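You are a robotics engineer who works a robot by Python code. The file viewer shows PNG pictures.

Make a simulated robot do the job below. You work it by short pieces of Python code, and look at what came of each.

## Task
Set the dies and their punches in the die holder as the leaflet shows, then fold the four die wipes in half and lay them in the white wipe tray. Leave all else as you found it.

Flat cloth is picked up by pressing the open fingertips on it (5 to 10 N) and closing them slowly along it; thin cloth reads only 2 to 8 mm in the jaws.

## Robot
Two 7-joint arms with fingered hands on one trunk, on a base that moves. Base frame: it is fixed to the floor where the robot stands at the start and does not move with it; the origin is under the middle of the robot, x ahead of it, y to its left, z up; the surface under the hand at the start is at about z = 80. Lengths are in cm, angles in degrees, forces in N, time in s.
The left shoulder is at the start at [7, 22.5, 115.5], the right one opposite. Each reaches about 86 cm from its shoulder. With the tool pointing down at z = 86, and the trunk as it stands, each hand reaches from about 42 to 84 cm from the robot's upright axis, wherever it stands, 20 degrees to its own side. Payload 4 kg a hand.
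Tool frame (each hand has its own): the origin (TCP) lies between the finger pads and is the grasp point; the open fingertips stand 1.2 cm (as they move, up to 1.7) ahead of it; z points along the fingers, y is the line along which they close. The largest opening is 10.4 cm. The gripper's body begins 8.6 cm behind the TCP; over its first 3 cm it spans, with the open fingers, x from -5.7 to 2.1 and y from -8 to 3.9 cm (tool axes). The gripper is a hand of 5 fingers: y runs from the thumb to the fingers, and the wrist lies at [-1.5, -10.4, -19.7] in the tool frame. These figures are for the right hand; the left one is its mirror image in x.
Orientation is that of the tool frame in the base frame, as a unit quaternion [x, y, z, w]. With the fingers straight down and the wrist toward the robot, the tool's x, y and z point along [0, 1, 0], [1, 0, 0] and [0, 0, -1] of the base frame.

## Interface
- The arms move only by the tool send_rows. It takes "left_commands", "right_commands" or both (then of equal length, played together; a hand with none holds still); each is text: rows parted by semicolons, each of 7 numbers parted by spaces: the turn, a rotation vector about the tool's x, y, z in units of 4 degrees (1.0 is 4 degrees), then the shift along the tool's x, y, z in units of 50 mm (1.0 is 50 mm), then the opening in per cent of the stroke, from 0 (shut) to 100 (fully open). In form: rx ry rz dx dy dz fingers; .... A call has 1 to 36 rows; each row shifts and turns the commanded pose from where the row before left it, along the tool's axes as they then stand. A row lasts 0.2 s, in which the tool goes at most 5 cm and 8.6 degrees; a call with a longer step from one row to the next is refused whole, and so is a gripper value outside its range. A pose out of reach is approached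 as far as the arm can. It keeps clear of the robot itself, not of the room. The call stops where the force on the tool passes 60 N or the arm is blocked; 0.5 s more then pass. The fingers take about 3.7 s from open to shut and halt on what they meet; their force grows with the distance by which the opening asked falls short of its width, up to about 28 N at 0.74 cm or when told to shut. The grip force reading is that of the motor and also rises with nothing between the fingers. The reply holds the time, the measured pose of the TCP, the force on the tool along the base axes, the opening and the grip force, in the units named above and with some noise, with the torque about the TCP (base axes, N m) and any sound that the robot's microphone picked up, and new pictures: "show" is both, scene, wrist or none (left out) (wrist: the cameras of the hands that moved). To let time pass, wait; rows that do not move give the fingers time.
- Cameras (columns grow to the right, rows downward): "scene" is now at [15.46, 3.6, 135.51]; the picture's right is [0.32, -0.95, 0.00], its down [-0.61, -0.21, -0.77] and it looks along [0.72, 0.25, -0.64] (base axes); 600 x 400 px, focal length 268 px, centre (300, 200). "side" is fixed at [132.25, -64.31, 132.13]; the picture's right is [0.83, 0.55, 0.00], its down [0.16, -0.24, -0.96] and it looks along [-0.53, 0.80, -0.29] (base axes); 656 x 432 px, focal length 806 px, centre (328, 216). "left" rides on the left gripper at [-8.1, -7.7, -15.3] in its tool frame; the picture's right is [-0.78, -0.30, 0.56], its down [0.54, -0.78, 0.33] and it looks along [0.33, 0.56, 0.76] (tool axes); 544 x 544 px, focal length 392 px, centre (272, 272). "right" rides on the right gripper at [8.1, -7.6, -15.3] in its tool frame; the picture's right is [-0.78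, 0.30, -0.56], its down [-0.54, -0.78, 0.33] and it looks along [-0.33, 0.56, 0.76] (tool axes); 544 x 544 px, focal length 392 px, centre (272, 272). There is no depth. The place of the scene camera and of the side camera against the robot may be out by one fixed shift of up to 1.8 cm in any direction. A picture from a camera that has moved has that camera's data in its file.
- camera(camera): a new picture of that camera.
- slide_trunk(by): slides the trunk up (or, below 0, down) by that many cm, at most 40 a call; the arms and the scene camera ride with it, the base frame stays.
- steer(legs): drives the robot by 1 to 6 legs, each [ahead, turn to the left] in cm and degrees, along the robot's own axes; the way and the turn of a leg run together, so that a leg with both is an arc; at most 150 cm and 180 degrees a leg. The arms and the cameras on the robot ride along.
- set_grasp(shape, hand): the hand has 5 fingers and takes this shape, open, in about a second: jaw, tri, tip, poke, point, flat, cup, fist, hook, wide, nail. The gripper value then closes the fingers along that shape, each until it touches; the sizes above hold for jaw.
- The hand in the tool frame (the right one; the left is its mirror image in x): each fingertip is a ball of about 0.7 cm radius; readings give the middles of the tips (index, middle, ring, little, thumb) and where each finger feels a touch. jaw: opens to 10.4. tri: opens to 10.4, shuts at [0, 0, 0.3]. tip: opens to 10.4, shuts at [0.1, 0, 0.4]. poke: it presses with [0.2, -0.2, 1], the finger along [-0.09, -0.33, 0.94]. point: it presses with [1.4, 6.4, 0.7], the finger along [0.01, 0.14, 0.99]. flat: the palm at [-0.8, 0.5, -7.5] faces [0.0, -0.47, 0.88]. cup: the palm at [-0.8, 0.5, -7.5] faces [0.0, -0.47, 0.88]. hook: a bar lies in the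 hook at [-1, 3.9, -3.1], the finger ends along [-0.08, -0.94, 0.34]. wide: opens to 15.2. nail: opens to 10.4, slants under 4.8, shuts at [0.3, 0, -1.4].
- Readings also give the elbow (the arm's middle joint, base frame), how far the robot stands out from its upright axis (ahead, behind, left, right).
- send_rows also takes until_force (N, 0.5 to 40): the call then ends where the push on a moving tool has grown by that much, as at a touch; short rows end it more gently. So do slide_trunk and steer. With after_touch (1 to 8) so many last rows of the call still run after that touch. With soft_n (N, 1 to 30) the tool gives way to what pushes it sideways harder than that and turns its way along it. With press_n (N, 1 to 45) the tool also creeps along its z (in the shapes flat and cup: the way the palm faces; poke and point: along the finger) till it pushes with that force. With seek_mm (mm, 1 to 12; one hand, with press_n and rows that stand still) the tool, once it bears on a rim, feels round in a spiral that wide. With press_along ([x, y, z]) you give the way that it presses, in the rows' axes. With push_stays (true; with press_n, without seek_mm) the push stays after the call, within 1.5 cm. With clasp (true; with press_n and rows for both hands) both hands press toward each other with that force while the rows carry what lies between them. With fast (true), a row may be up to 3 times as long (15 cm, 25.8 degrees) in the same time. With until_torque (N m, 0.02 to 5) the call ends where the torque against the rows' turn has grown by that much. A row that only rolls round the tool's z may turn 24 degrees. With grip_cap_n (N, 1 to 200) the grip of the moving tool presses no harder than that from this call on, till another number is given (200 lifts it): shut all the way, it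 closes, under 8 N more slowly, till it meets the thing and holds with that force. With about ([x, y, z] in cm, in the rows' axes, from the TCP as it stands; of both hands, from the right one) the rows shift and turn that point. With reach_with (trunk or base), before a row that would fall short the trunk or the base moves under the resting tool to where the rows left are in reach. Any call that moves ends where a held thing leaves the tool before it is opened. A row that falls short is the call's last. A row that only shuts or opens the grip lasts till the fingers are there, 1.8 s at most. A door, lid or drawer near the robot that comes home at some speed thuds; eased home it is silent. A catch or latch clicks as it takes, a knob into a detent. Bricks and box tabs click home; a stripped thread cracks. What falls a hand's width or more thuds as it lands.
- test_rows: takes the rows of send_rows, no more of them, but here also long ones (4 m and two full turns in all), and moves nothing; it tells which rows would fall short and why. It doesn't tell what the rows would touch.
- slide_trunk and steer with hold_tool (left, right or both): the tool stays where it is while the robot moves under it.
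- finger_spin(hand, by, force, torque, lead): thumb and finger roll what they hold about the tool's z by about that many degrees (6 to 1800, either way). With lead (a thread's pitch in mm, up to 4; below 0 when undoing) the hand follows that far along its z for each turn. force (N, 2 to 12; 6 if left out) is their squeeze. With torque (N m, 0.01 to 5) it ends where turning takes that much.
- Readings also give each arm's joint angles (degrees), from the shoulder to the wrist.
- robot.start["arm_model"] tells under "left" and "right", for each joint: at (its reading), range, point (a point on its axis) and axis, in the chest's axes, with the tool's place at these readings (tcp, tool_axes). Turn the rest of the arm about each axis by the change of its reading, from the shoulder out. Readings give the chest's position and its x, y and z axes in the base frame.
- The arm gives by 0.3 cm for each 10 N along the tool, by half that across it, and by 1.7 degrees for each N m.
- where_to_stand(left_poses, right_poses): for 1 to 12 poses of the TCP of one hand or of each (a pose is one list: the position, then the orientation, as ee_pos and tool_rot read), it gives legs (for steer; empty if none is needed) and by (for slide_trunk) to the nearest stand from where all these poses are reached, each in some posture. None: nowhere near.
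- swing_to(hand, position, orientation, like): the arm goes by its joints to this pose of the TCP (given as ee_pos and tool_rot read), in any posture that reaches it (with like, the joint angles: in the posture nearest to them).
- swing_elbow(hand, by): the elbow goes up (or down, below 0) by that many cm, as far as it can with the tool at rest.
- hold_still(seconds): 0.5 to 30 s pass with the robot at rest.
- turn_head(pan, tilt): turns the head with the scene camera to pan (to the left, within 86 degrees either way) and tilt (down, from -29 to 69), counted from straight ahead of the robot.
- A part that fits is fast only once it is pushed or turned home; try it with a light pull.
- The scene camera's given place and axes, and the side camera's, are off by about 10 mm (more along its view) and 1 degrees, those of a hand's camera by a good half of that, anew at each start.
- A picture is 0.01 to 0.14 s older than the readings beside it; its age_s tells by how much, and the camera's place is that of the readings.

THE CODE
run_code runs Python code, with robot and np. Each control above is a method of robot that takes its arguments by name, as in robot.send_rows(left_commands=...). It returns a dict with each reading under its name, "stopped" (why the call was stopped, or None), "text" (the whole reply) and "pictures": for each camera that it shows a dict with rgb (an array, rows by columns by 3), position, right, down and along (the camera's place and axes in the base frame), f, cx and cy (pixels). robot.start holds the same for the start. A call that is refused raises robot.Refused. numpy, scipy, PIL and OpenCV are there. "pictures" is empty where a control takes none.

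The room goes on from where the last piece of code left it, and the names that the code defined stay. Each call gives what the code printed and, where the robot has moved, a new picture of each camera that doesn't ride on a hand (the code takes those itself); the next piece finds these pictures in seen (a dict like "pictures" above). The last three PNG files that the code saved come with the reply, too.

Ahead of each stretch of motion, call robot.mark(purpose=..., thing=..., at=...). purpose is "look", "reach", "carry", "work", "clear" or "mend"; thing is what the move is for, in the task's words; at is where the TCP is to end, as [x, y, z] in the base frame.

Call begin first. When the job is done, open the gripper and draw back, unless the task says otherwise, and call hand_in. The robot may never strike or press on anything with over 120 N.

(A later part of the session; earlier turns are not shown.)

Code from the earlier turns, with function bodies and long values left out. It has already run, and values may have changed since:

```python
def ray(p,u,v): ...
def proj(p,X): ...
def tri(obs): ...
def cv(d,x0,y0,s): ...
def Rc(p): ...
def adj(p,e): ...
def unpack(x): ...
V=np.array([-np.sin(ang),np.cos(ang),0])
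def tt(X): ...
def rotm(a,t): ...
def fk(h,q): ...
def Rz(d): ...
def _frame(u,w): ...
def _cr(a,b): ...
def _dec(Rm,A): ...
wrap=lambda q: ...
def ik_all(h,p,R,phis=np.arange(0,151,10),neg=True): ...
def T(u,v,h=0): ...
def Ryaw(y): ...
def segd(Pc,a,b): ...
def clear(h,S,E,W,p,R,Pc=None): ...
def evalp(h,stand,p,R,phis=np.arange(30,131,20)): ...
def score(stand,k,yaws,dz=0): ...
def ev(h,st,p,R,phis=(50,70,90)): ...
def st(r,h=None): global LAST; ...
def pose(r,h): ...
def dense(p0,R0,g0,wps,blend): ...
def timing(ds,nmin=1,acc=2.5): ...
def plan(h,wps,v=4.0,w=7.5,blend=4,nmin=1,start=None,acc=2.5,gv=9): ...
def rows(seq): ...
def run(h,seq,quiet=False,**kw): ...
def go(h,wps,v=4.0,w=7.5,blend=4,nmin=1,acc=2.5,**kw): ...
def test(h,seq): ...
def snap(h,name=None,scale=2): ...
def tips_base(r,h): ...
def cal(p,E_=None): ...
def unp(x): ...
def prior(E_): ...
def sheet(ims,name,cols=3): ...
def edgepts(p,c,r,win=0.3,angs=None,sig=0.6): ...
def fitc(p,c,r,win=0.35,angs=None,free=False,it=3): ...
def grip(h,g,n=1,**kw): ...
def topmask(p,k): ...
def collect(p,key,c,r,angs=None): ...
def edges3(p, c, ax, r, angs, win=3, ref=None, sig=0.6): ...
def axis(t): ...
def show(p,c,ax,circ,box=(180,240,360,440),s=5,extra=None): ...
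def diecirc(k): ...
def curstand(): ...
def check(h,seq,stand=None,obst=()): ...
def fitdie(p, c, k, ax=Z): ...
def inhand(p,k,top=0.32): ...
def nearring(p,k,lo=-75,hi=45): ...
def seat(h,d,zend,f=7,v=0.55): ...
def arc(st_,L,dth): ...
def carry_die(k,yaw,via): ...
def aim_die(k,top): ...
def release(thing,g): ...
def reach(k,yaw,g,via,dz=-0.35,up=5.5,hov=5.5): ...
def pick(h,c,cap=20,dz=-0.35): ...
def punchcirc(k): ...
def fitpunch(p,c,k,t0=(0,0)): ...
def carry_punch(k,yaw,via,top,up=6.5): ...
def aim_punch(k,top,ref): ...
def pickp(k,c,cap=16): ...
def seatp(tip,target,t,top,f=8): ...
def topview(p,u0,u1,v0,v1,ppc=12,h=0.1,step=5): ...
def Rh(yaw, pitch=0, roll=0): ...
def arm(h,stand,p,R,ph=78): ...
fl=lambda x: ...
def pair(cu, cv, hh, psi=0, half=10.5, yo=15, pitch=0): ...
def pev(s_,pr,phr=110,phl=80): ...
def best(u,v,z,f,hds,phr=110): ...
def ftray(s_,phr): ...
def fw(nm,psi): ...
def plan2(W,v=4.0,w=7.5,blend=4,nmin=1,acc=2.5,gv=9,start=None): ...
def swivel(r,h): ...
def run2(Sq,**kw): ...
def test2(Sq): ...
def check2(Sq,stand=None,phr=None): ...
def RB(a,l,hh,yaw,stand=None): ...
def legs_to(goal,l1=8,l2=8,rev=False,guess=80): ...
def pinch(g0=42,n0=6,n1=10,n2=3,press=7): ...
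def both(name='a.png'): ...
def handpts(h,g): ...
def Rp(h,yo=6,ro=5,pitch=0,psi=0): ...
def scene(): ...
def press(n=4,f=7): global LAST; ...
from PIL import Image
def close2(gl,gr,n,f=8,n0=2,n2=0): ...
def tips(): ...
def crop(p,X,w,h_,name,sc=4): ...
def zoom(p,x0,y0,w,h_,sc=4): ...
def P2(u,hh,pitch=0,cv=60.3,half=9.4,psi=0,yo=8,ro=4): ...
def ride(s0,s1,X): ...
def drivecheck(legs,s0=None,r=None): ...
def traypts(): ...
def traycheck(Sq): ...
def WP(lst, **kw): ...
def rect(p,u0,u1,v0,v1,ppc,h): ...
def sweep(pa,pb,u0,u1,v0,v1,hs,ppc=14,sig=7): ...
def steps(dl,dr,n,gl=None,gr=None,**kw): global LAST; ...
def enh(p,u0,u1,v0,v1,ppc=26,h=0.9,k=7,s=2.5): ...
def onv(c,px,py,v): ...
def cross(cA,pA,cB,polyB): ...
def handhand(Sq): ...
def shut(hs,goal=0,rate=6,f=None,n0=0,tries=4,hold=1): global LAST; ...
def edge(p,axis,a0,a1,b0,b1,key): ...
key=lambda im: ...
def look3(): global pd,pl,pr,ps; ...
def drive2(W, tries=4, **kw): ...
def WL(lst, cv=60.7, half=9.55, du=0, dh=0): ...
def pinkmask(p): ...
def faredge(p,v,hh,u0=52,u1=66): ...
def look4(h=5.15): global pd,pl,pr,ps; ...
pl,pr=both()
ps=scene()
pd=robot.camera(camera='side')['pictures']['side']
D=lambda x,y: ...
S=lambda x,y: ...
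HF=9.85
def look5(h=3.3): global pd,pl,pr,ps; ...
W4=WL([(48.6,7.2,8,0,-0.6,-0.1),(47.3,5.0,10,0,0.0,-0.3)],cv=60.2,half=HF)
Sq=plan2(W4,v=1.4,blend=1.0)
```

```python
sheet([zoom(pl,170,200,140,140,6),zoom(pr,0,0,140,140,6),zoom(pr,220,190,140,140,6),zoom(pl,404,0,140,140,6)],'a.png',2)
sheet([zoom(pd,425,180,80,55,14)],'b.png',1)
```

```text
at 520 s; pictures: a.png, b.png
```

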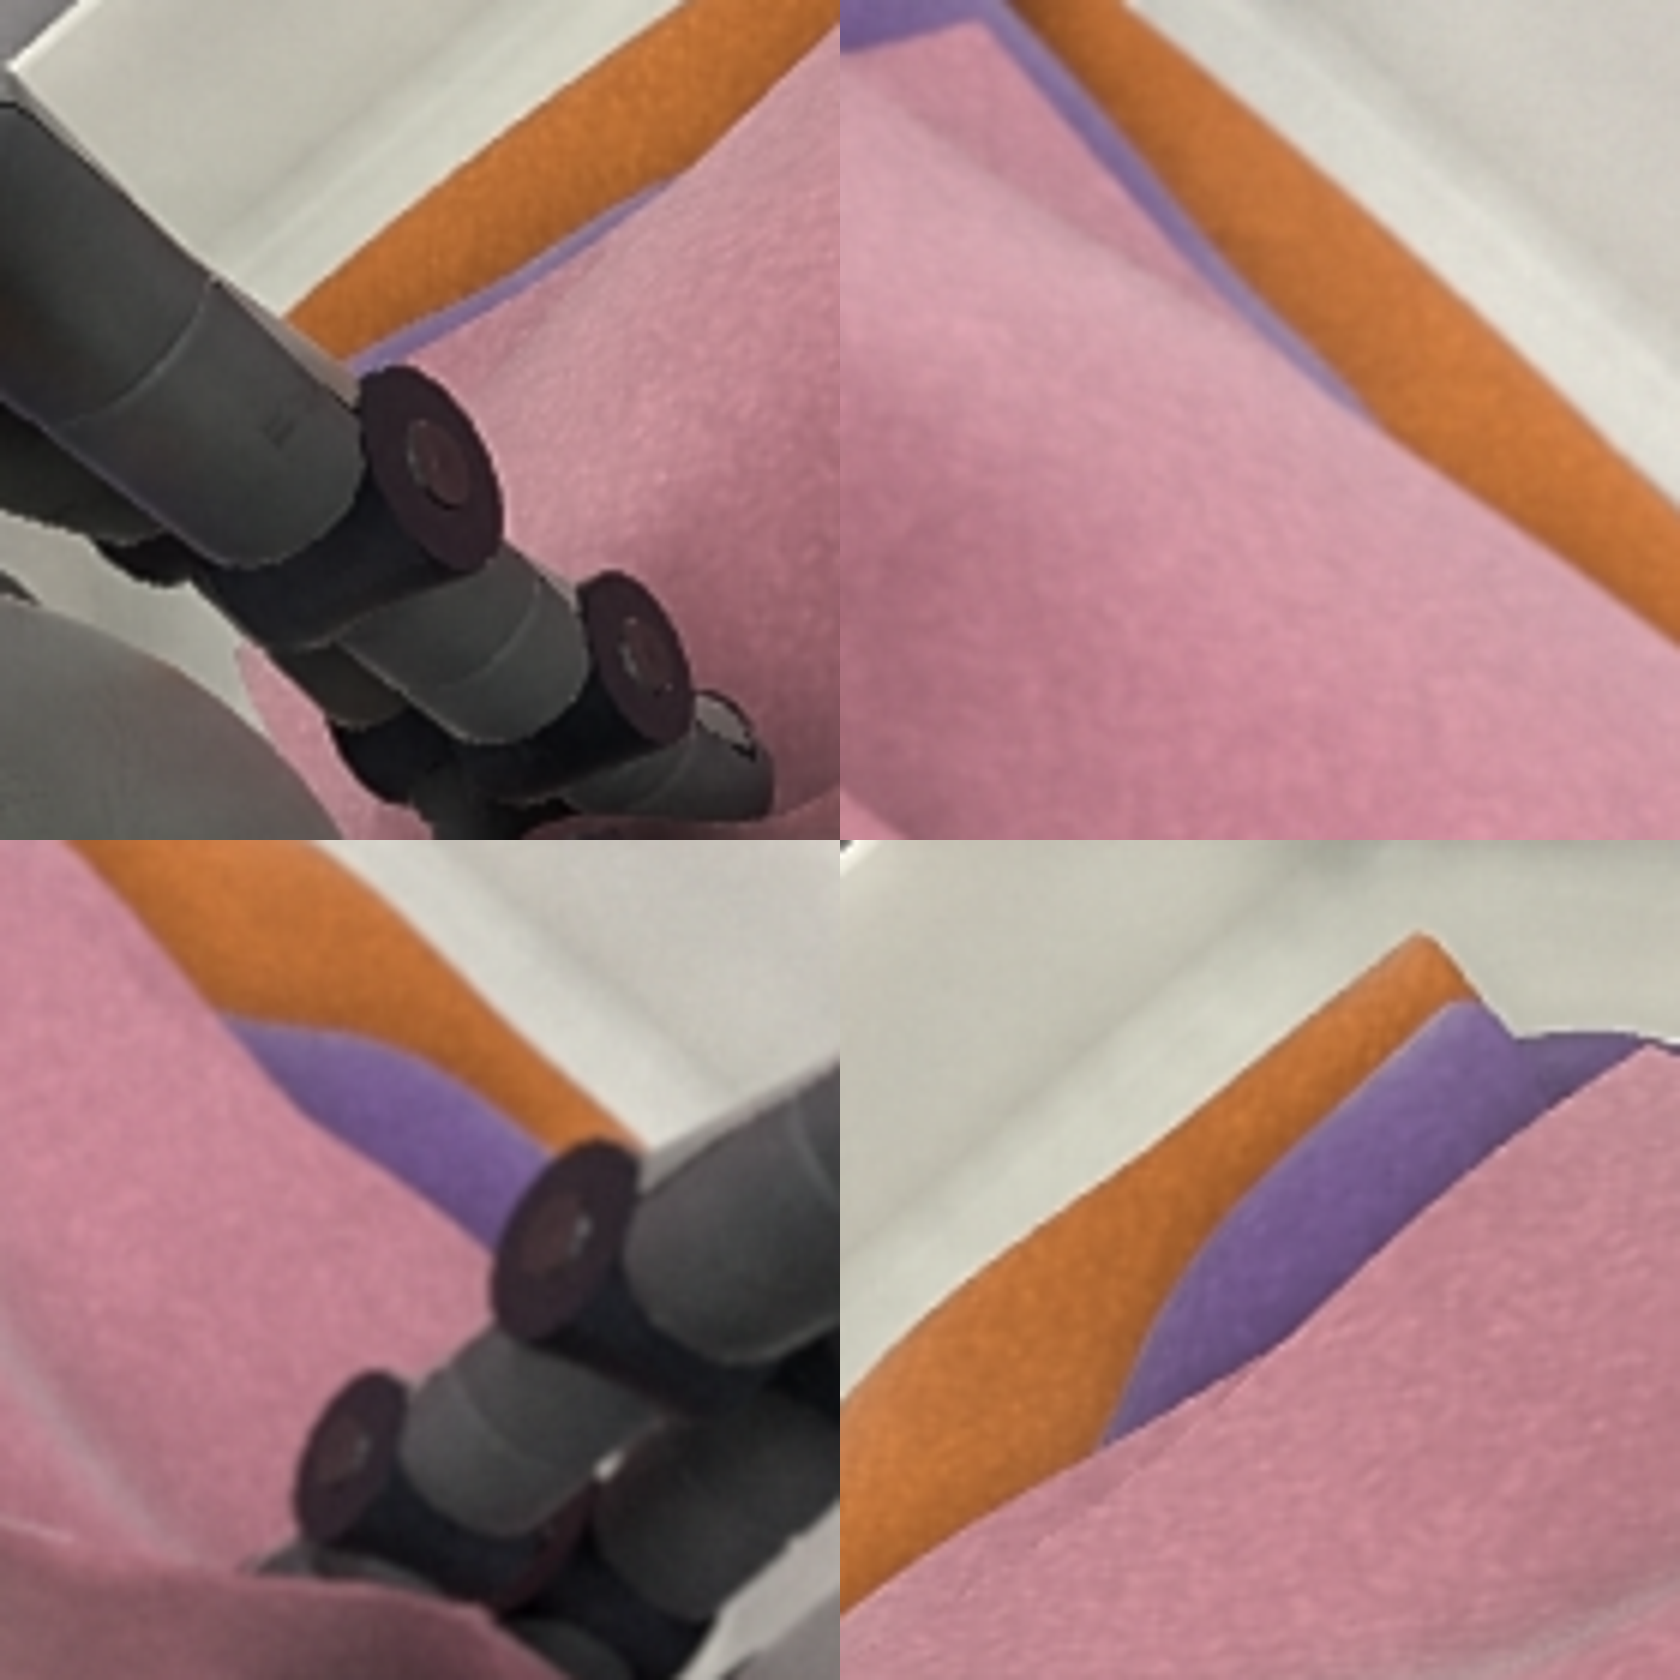

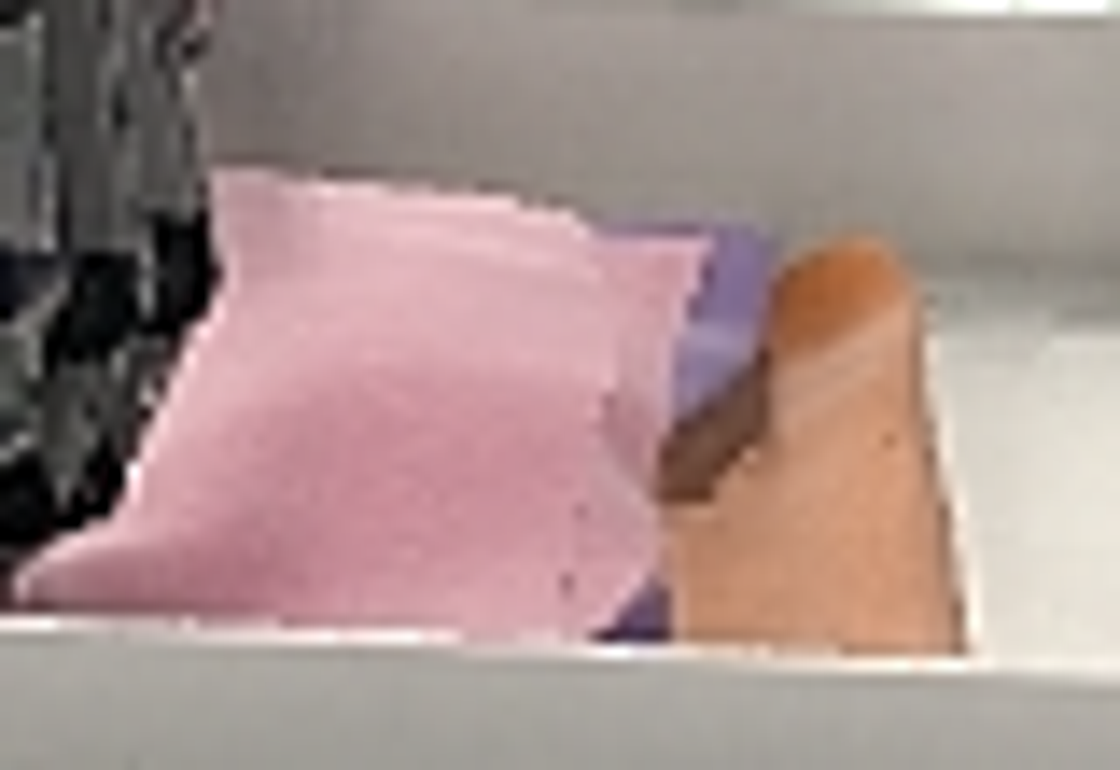

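```python
robot.mark(purpose='work',thing='pink die wipe',at=T(48.6,60.1,4.8).round(1).tolist())
W4=WL([(49.7,4.9,10,0,-2.0,-0.1)],cv=60.1,half=HF)
Sq=plan2(W4,v=0.8,blend=1.0);traycheck(Sq);check2(Sq)
r=drive2(W4,v=0.8,blend=1.0)
look5(3.0)
sheet([zoom(pd,425,180,80,55,14)],'b.png',1)
```

```text
left tray clear (2.0, 0)
right tray clear (0.6, 0)
left phi 69 reach max 51.3 margin 43 arm clear 11.8 hand clear (12.9, 0)
right phi 106 reach max 48.7 margin 35 arm clear 3.0 hand clear (12.9, 0)
hand-hand 1.7 rows 6
t 521.7 stop None base [5.66, 57.1, 18.0] chest [5.26, 56.97, 130.11]
  left [64.7, 79.3, 89.98] T [49.66 69.96  4.89] [0.612, 0.785, 0.06, 0.075] F [2.2, -4.0, 0.0] w 0.0 g 28.1 
    q [54.9, 19.8, -79.4, 81.4, 13.6, -59.0, 72.8] elbT [ 21.67 101.39  27.11]
  right [70.35, 60.39, 89.86] T [47.63 50.33  4.77] [0.49, 0.867, 0.09, 0.026] F [-0.5, 2.3, -2.3] w 0.0 g 27.8 
    q [77.3, 40.1, -112.9, 88.6, 21.4, -32.3, 84.9] elbT [15.45 27.43 38.41]
    left rows 6 err [-0.06  0.05 -0.01] [ 0.04 -0.26 -0.06] swivel,clear (70, 13.1)
    right rows 6 err [-0.07  0.   -0.03] [-0.04 -0.02  0.16] swivel,clear (107, 3.4)
pic 241
pic 242
at 522 s; pictures: scene, side, a.png, c.png, b.png
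```

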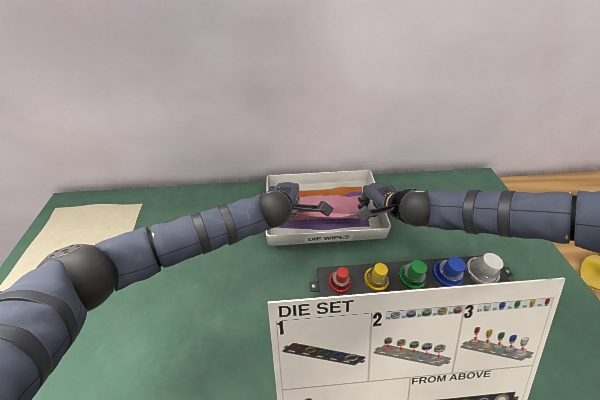

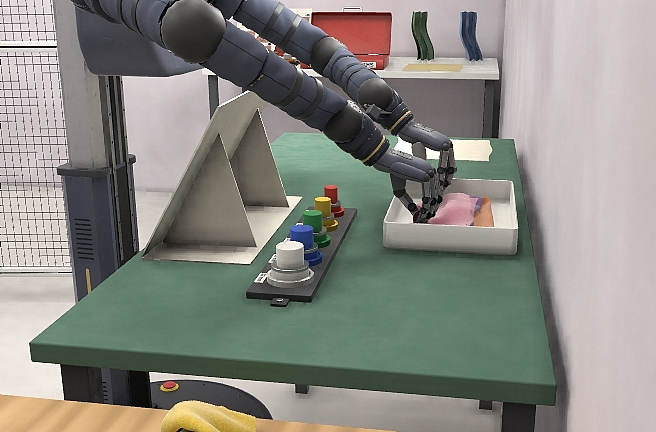

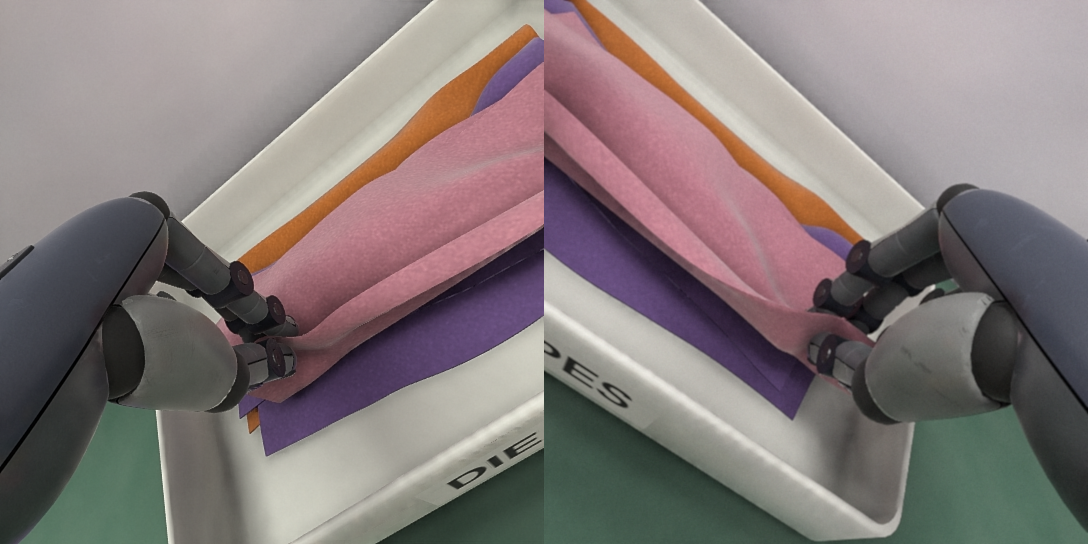

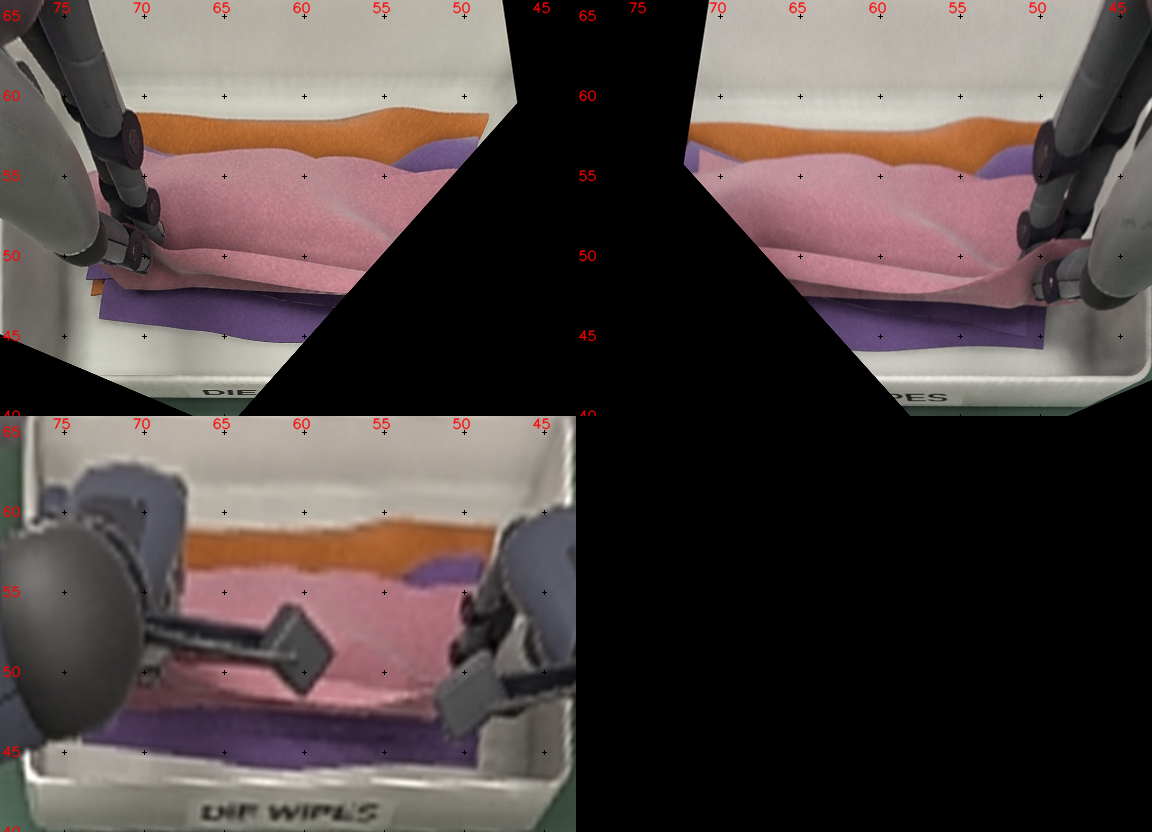

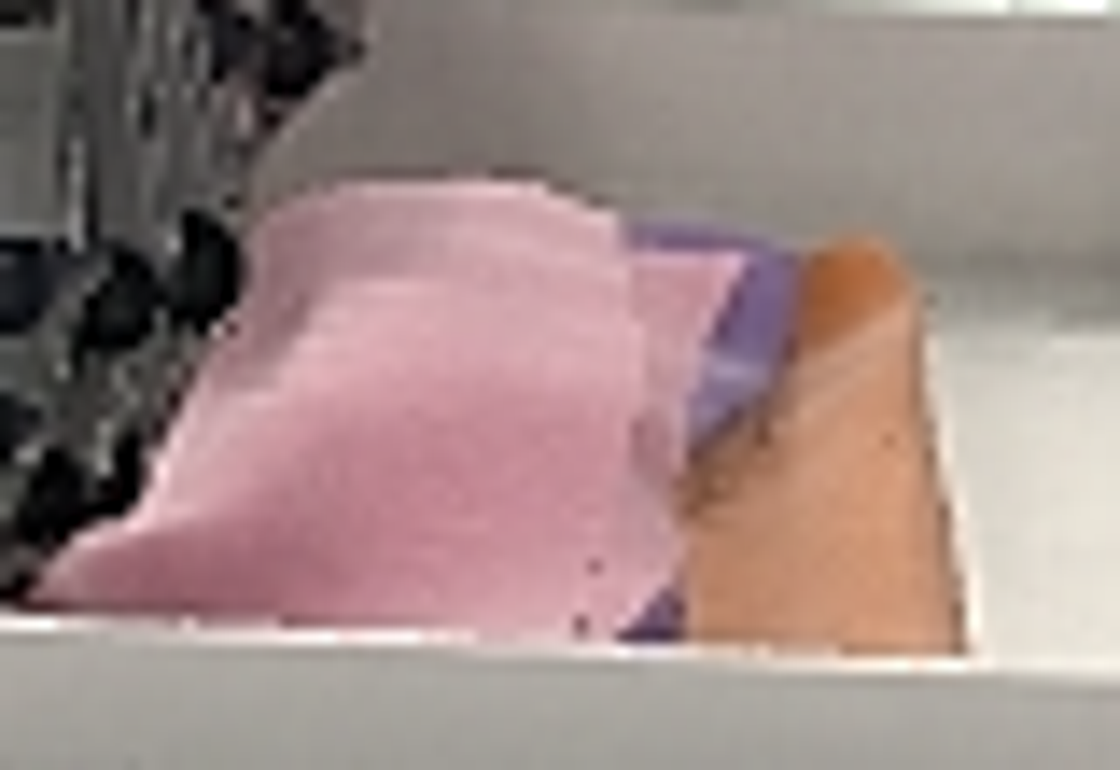

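```python
D=lambda x,y:(425+x/14,180+y/14)
X,e=tri([(cal(pr),573-544,13),(cal(pd),*D(745,255))]);print('botL',tt(X),e)
o,d=ray(cal(pd),*D(615,212))
for v in (72,72.5,73,73.5,74):
    t_=(v-tt(o)[1])/(d@V);X=o+d*t_;print(tt(X),proj(cal(pl),X),proj(cal(pr),X))
sheet([zoom(pl,180,240,120,120,7),zoom(pr,0,0,120,120,7),zoom(pr,250,220,120,120,7),zoom(pr,250,300,120,120,7)],'a.png',2)
sheet([zoom(ps,340,180,60,50,14),zoom(ps,255,180,60,50,14)],'b.png',2)
```

```text
botL [57.62 71.99  2.33] [array([ 0.6, -2.1]), array([-0.3,  0.5])]
[55.8 72.   3. ] [231.64 303.79] [5.58 3.83]
[55.79 72.5   2.86] [227.18 309.41] [-3.13 -0.79]
[55.79 73.    2.72] [222.77 314.95] [-11.85  -5.41]
[55.79 73.5   2.58] [218.44 320.41] [-20.58 -10.04]
[55.78 74.    2.45] [214.16 325.79] [-29.32 -14.67]
at 522 s; pictures: a.png, b.png
```

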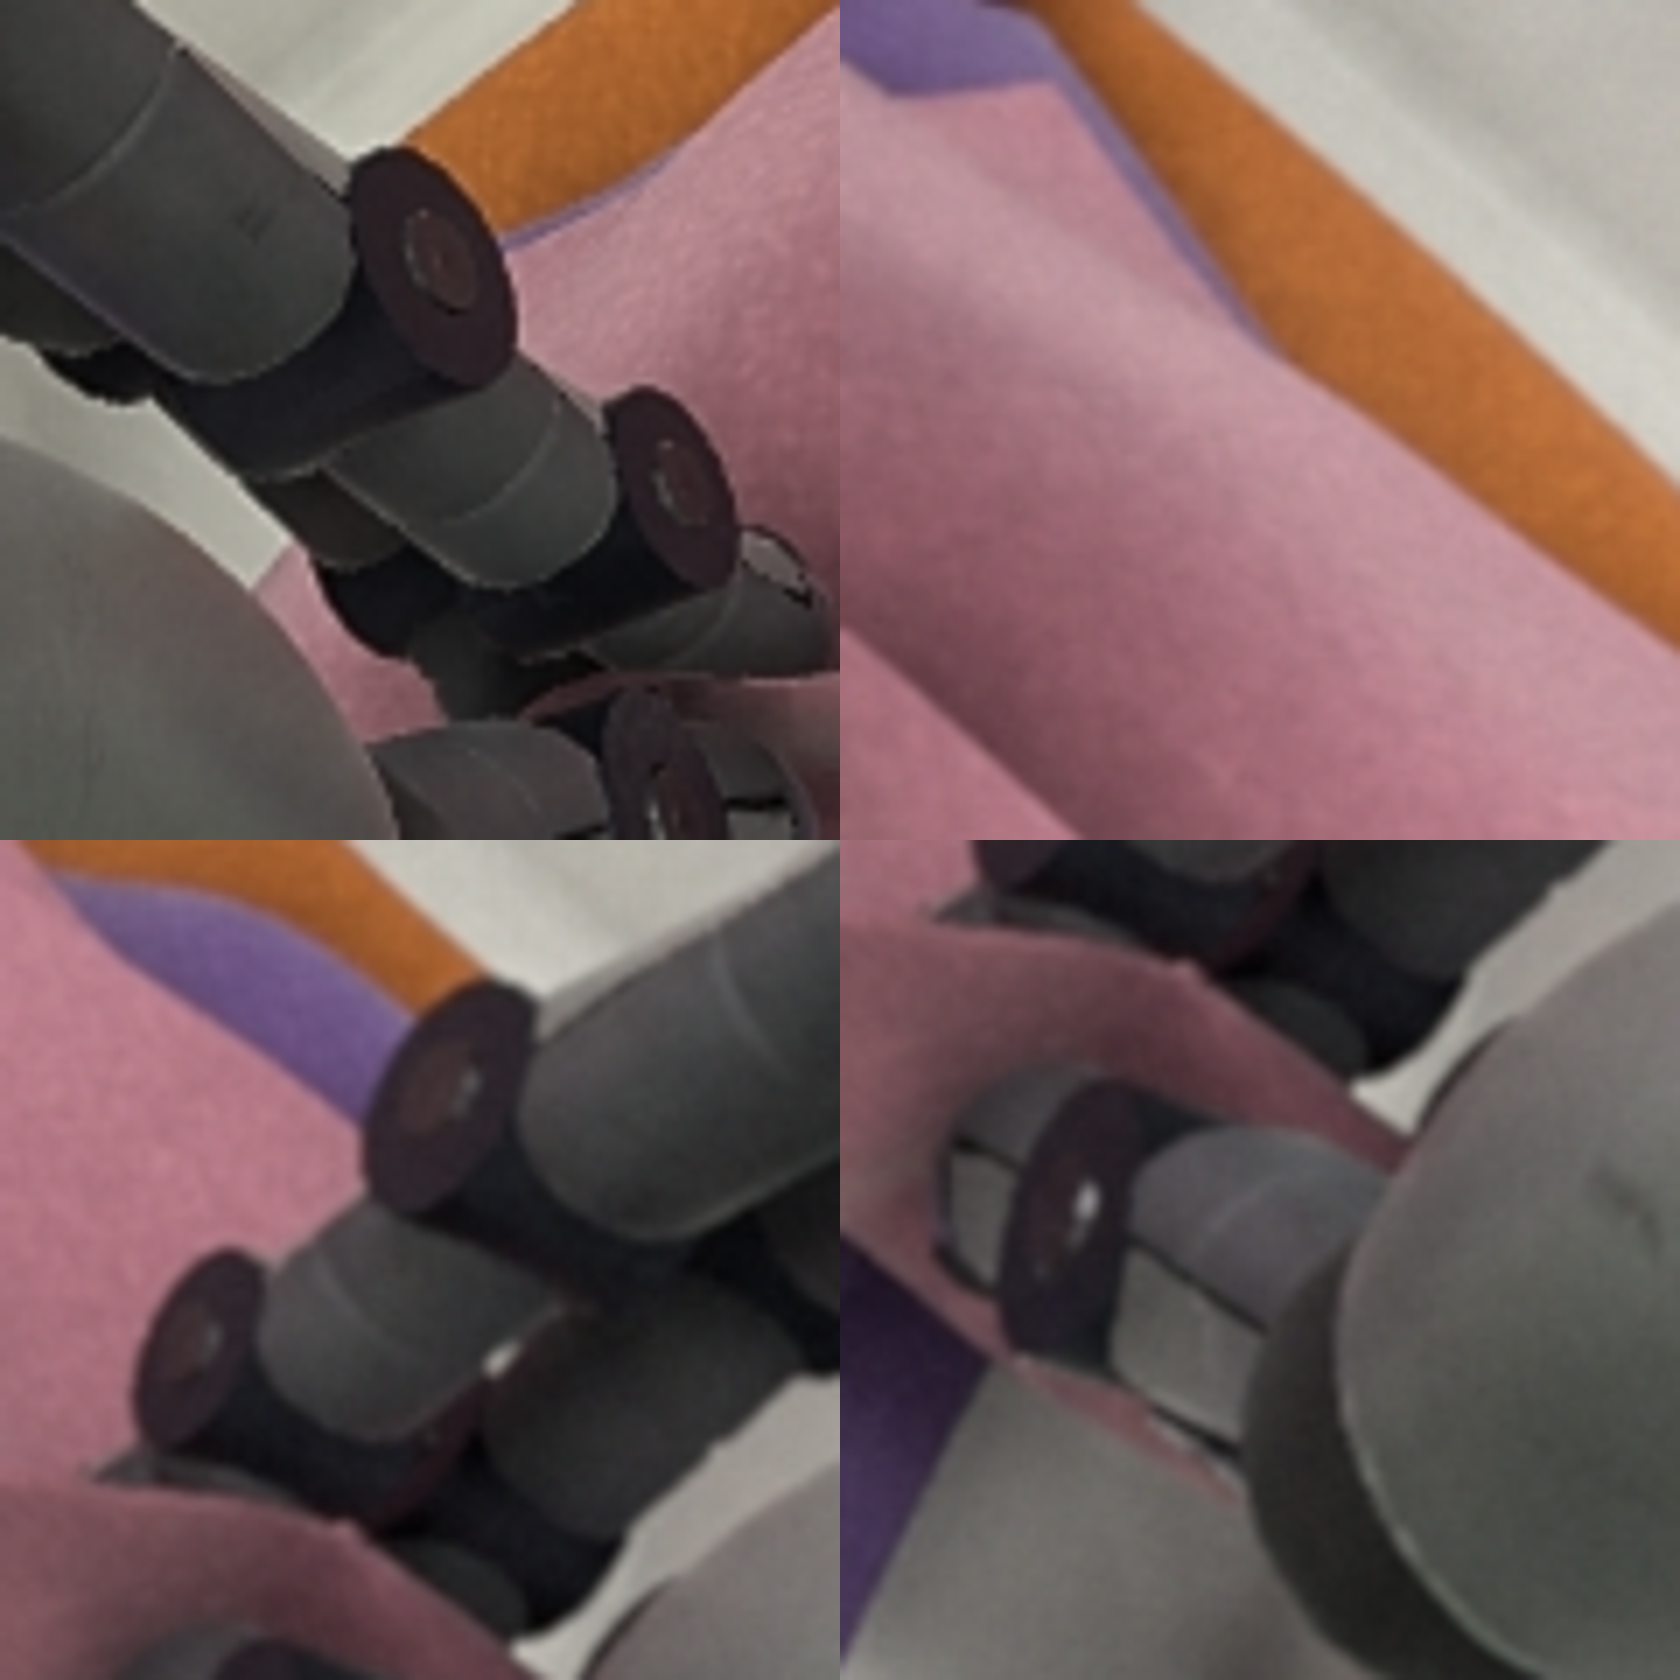

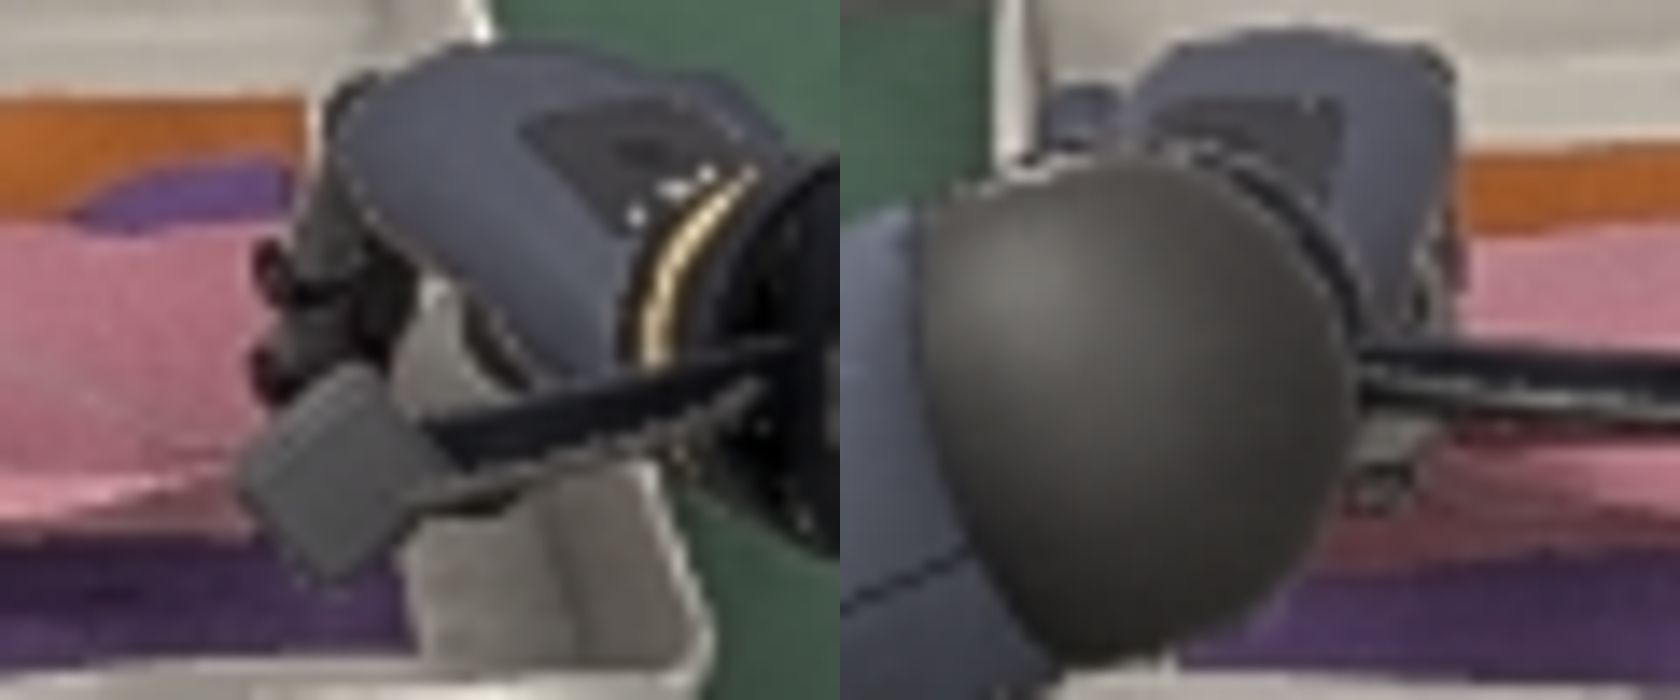

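```python
robot.mark(purpose='clear',thing='pink die wipe',at=T(46,60.2,12).round(1).tolist())
W4=WL([(47.4,5.0,9,0,-0.3,0.1)],cv=60.2,half=HF)
W5=WL([(46.3,5.3,7,20,-0.3,0.1),(44.8,6.9,2,26,-0.2,0.0),(45,12,0,50,0,0)],cv=60.3,half=HF)
Sq=plan2(W4,v=1.0,blend=1.0);traycheck(Sq);check2(Sq)
Sq2=plan2(W5,v=1.3,gv=6,blend=0.8,start={h:Sq[h][-1][:2] for h in Sq});traycheck(Sq2);check2(Sq2)
```

```text
left tray clear (2.1, 2)
right tray clear (0.6, 0)
left phi 70 reach max 51.1 margin 43 arm clear 12.0 hand clear (13.1, 5)
right phi 107 reach max 48.6 margin 34 arm clear 3.4 hand clear (12.8, 4)
hand-hand 1.7 rows 5
left tray clear (0.6, 6)
right tray clear (0.5, 6)
left phi 70 reach max 49.4 margin 41 arm clear 11.6 hand clear (12.4, 6)
right phi 107 reach max 48.2 margin 33 arm clear 3.6 hand clear (12.1, 6)
hand-hand 1.7 rows 12
at 522 s; pictures: none, as the robot has not moved
```

```python
r=drive2(W4,v=1.0,blend=1.0)
r=drive2(W5,v=1.3,gv=6,blend=0.8)
look5(2.5)
```

```text
t 523.1 stop None base [5.66, 57.1, 18.0] chest [5.27, 56.97, 130.11]
  left [62.61, 78.52, 90.13] T [47.43 70.04  5.04] [0.612, 0.786, 0.05, 0.072] F [2.0, -4.8, -1.3] w 0.0 g 28.3 
    q [53.6, 21.5, -79.1, 86.5, 13.5, -62.2, 73.5] elbT [ 21.16 102.25  26.71]
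  right [69.91, 60.18, 90.16] T [47.15 50.31  5.07] [0.494, 0.865, 0.085, 0.02] F [0.8, 1.6, -2.8] w 0.0 g 27.6 
    q [78.1, 40.6, -113.2, 89.8, 23.0, -33.1, 84.4] elbT [15.33 27.15 38.81]
    left rows 5 err [0.03 0.01 0.04] [-0.28 -0.2  -0.05] swivel,clear (69, 12.0)
    right rows 5 err [ 0.06 -0.02 -0.03] [ 0.21 -0.03 -0.3 ] swivel,clear (107, 3.6)
t 525.8 stop None base [5.66, 57.1, 18.0] chest [5.25, 56.96, 130.06]
  left [60.3, 77.7, 97.03] T [44.98 70.17 11.94] [0.611, 0.791, -0.015, 0.028] F [0.9, -3.6, -0.5] w 5.02 g 0.1 
    q [60.5, 23.1, -75.0, 94.2, 30.4, -74.8, 67.6] elbT [ 22.99 103.01  30.11]
  right [67.84, 59.34, 97.02] T [44.91 50.32 11.93] [0.496, 0.868, 0.022, -0.027] F [1.5, 0.3, -2.1] w 5.08 g 0.1 
    q [94.8, 41.8, -121.3, 96.9, 51.9, -36.0, 69.4] elbT [15.51 26.54 46.11]
    left rows 12 err [-0.02  0.01 -0.06] [0.37 0.05 0.1 ] swivel,clear (69, 13.1)
    right rows 12 err [-0.03 -0.15 -0.07] [ 0.03 -0.1  -0.03] swivel,clear (113, 10.0)
pic 243
pic 244
at 526 s; pictures: scene, side, a.png, b.png, c.png
```

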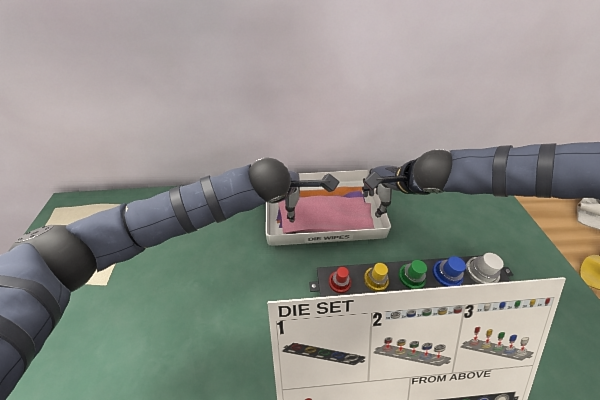

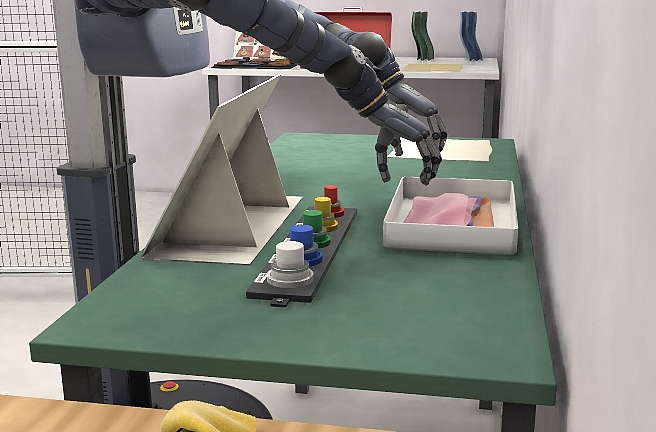

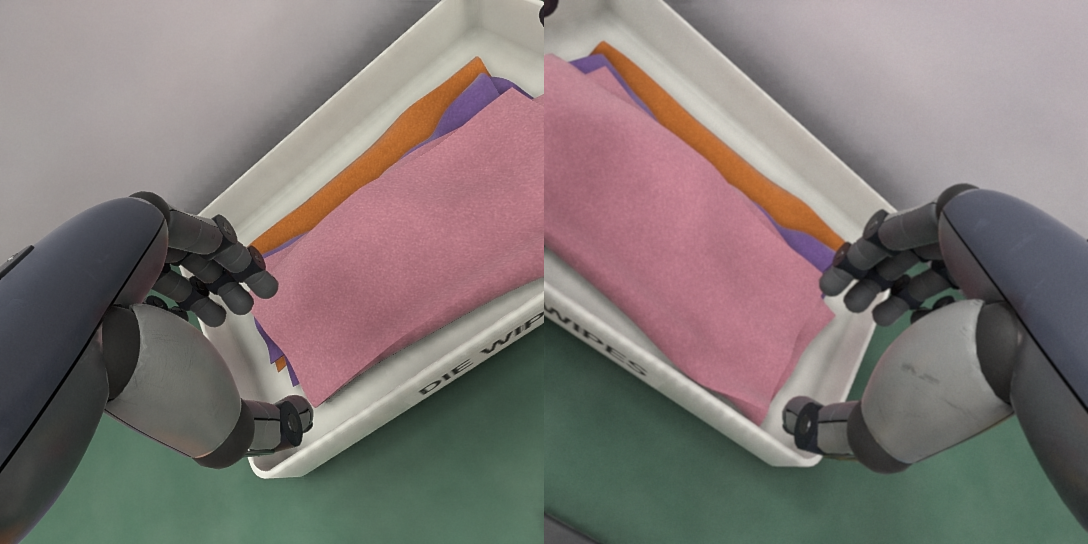

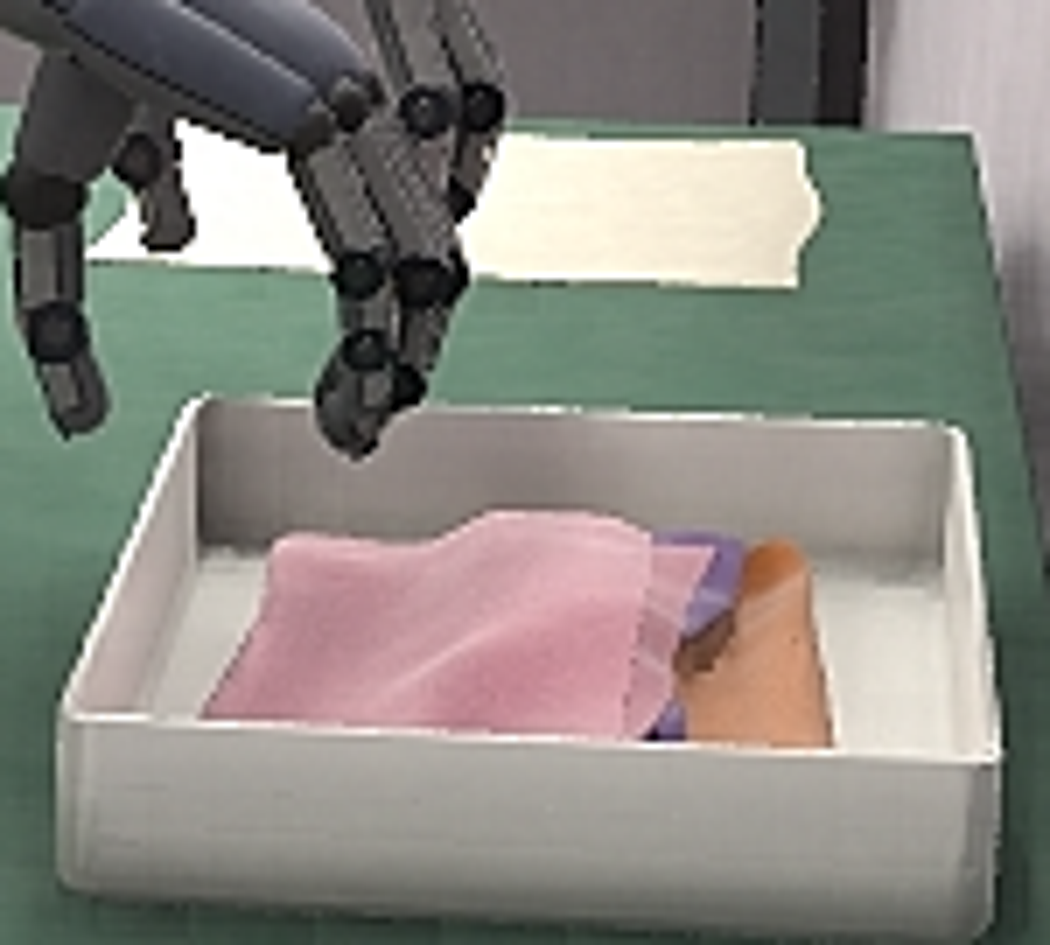

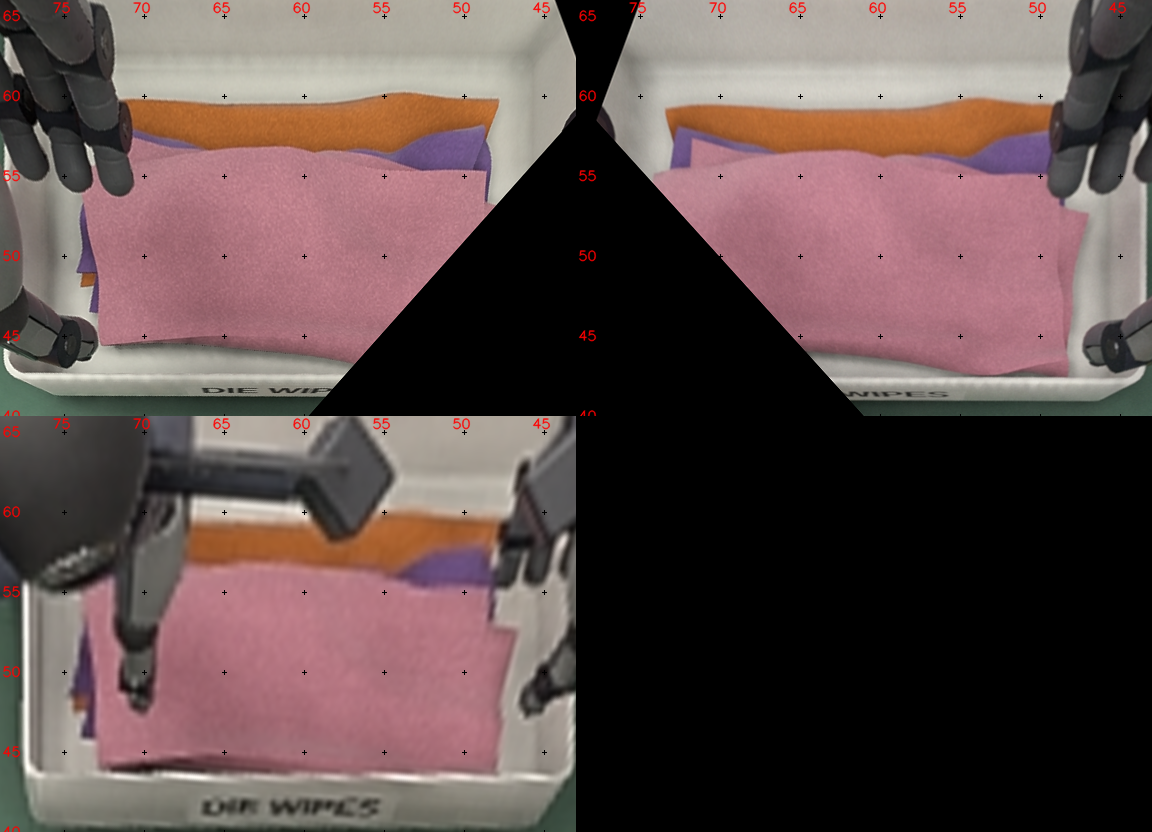

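```python
sheet([zoom(pl,470,50,74,74,10),zoom(pr,250,260,74,74,10),zoom(pr,0,35,74,74,10),np.array(Image.fromarray(zoom(ps,350,188,37,37,10)).resize((740,740),Image.BICUBIC))],'a.png',2)
```

```text
at 526 s; pictures: a.png
```

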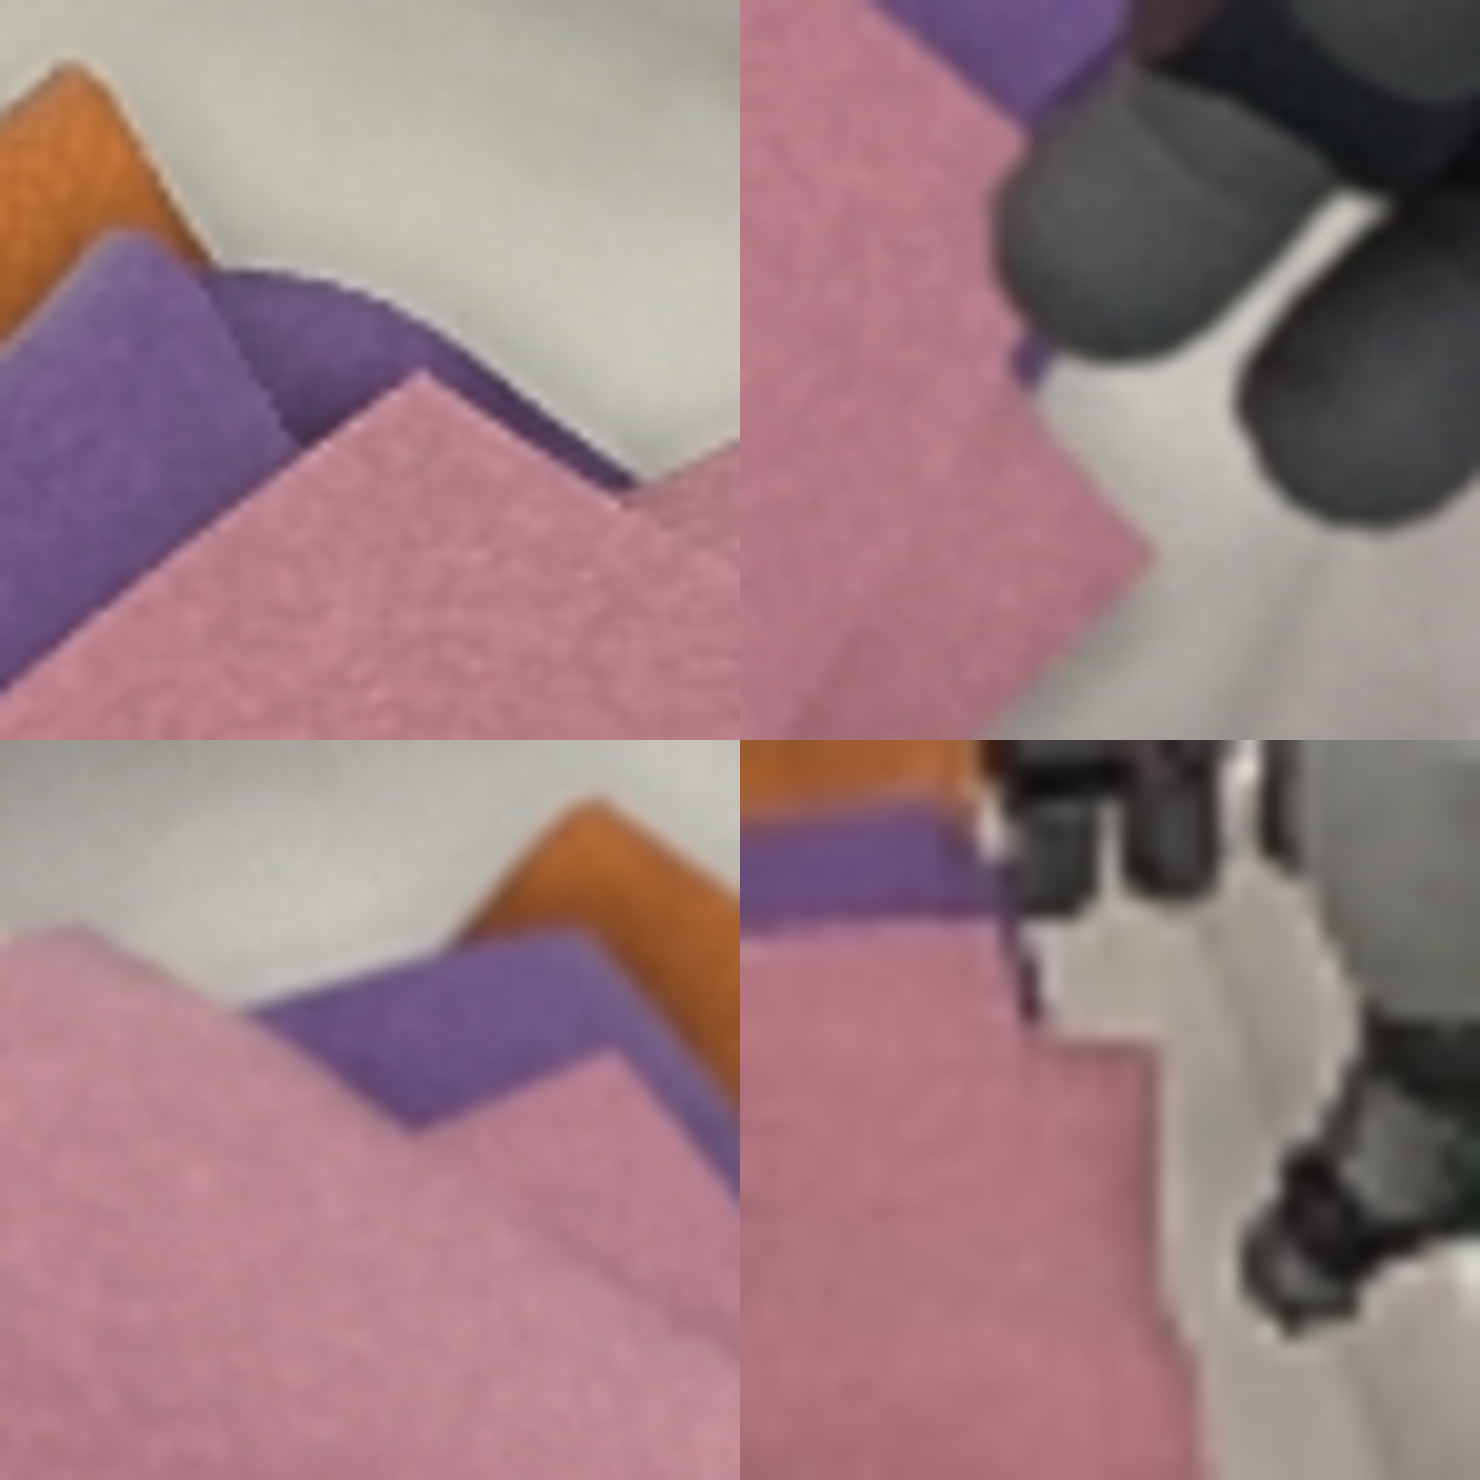

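```python
D=lambda x,y:(375+x/7,120+y/7);S=lambda x,y:(350+(x-740)/20,188+(y-740)/20)
C={}
for nm,obs in {'topR':[(pl,470+42.3,50+37),(ps,*S(992,918))],'botR':[(pr,250+41.7,260+55.3),(ps,*S(1160,1045))],
 'topL':[(pr,7.5,35+17.7),(pd,*D(650,535))],'botL':[(pr,61.2,35+30.8),(pd,*D(714,547))]}.items():
    X,e=tri([(cal(p),u,v) for p,u,v in obs]);C[nm]=X;print(nm,tt(X),e)
print(np.linalg.norm(C['topR']-C['botR']),np.linalg.norm(C['topL']-C['botL']))
```

```text
topR [55.54 48.38  2.21] [array([-0.1, -0.4]), array([-0. ,  0.1])]
botR [52.87 46.65  2.19] [array([1.8, 1.3]), array([-0.6,  0.1])]
topL [55.56 74.53  2.  ] [array([ 0.1, -0.3]), array([-0.1,  0.1])]
botL [57.42 71.79  2.47] [array([ 0.1, -0.4]), array([-0.1,  0.1])]
3.182694740096245 3.343236993586429
at 526 s; pictures: none, as the robot has not moved
```

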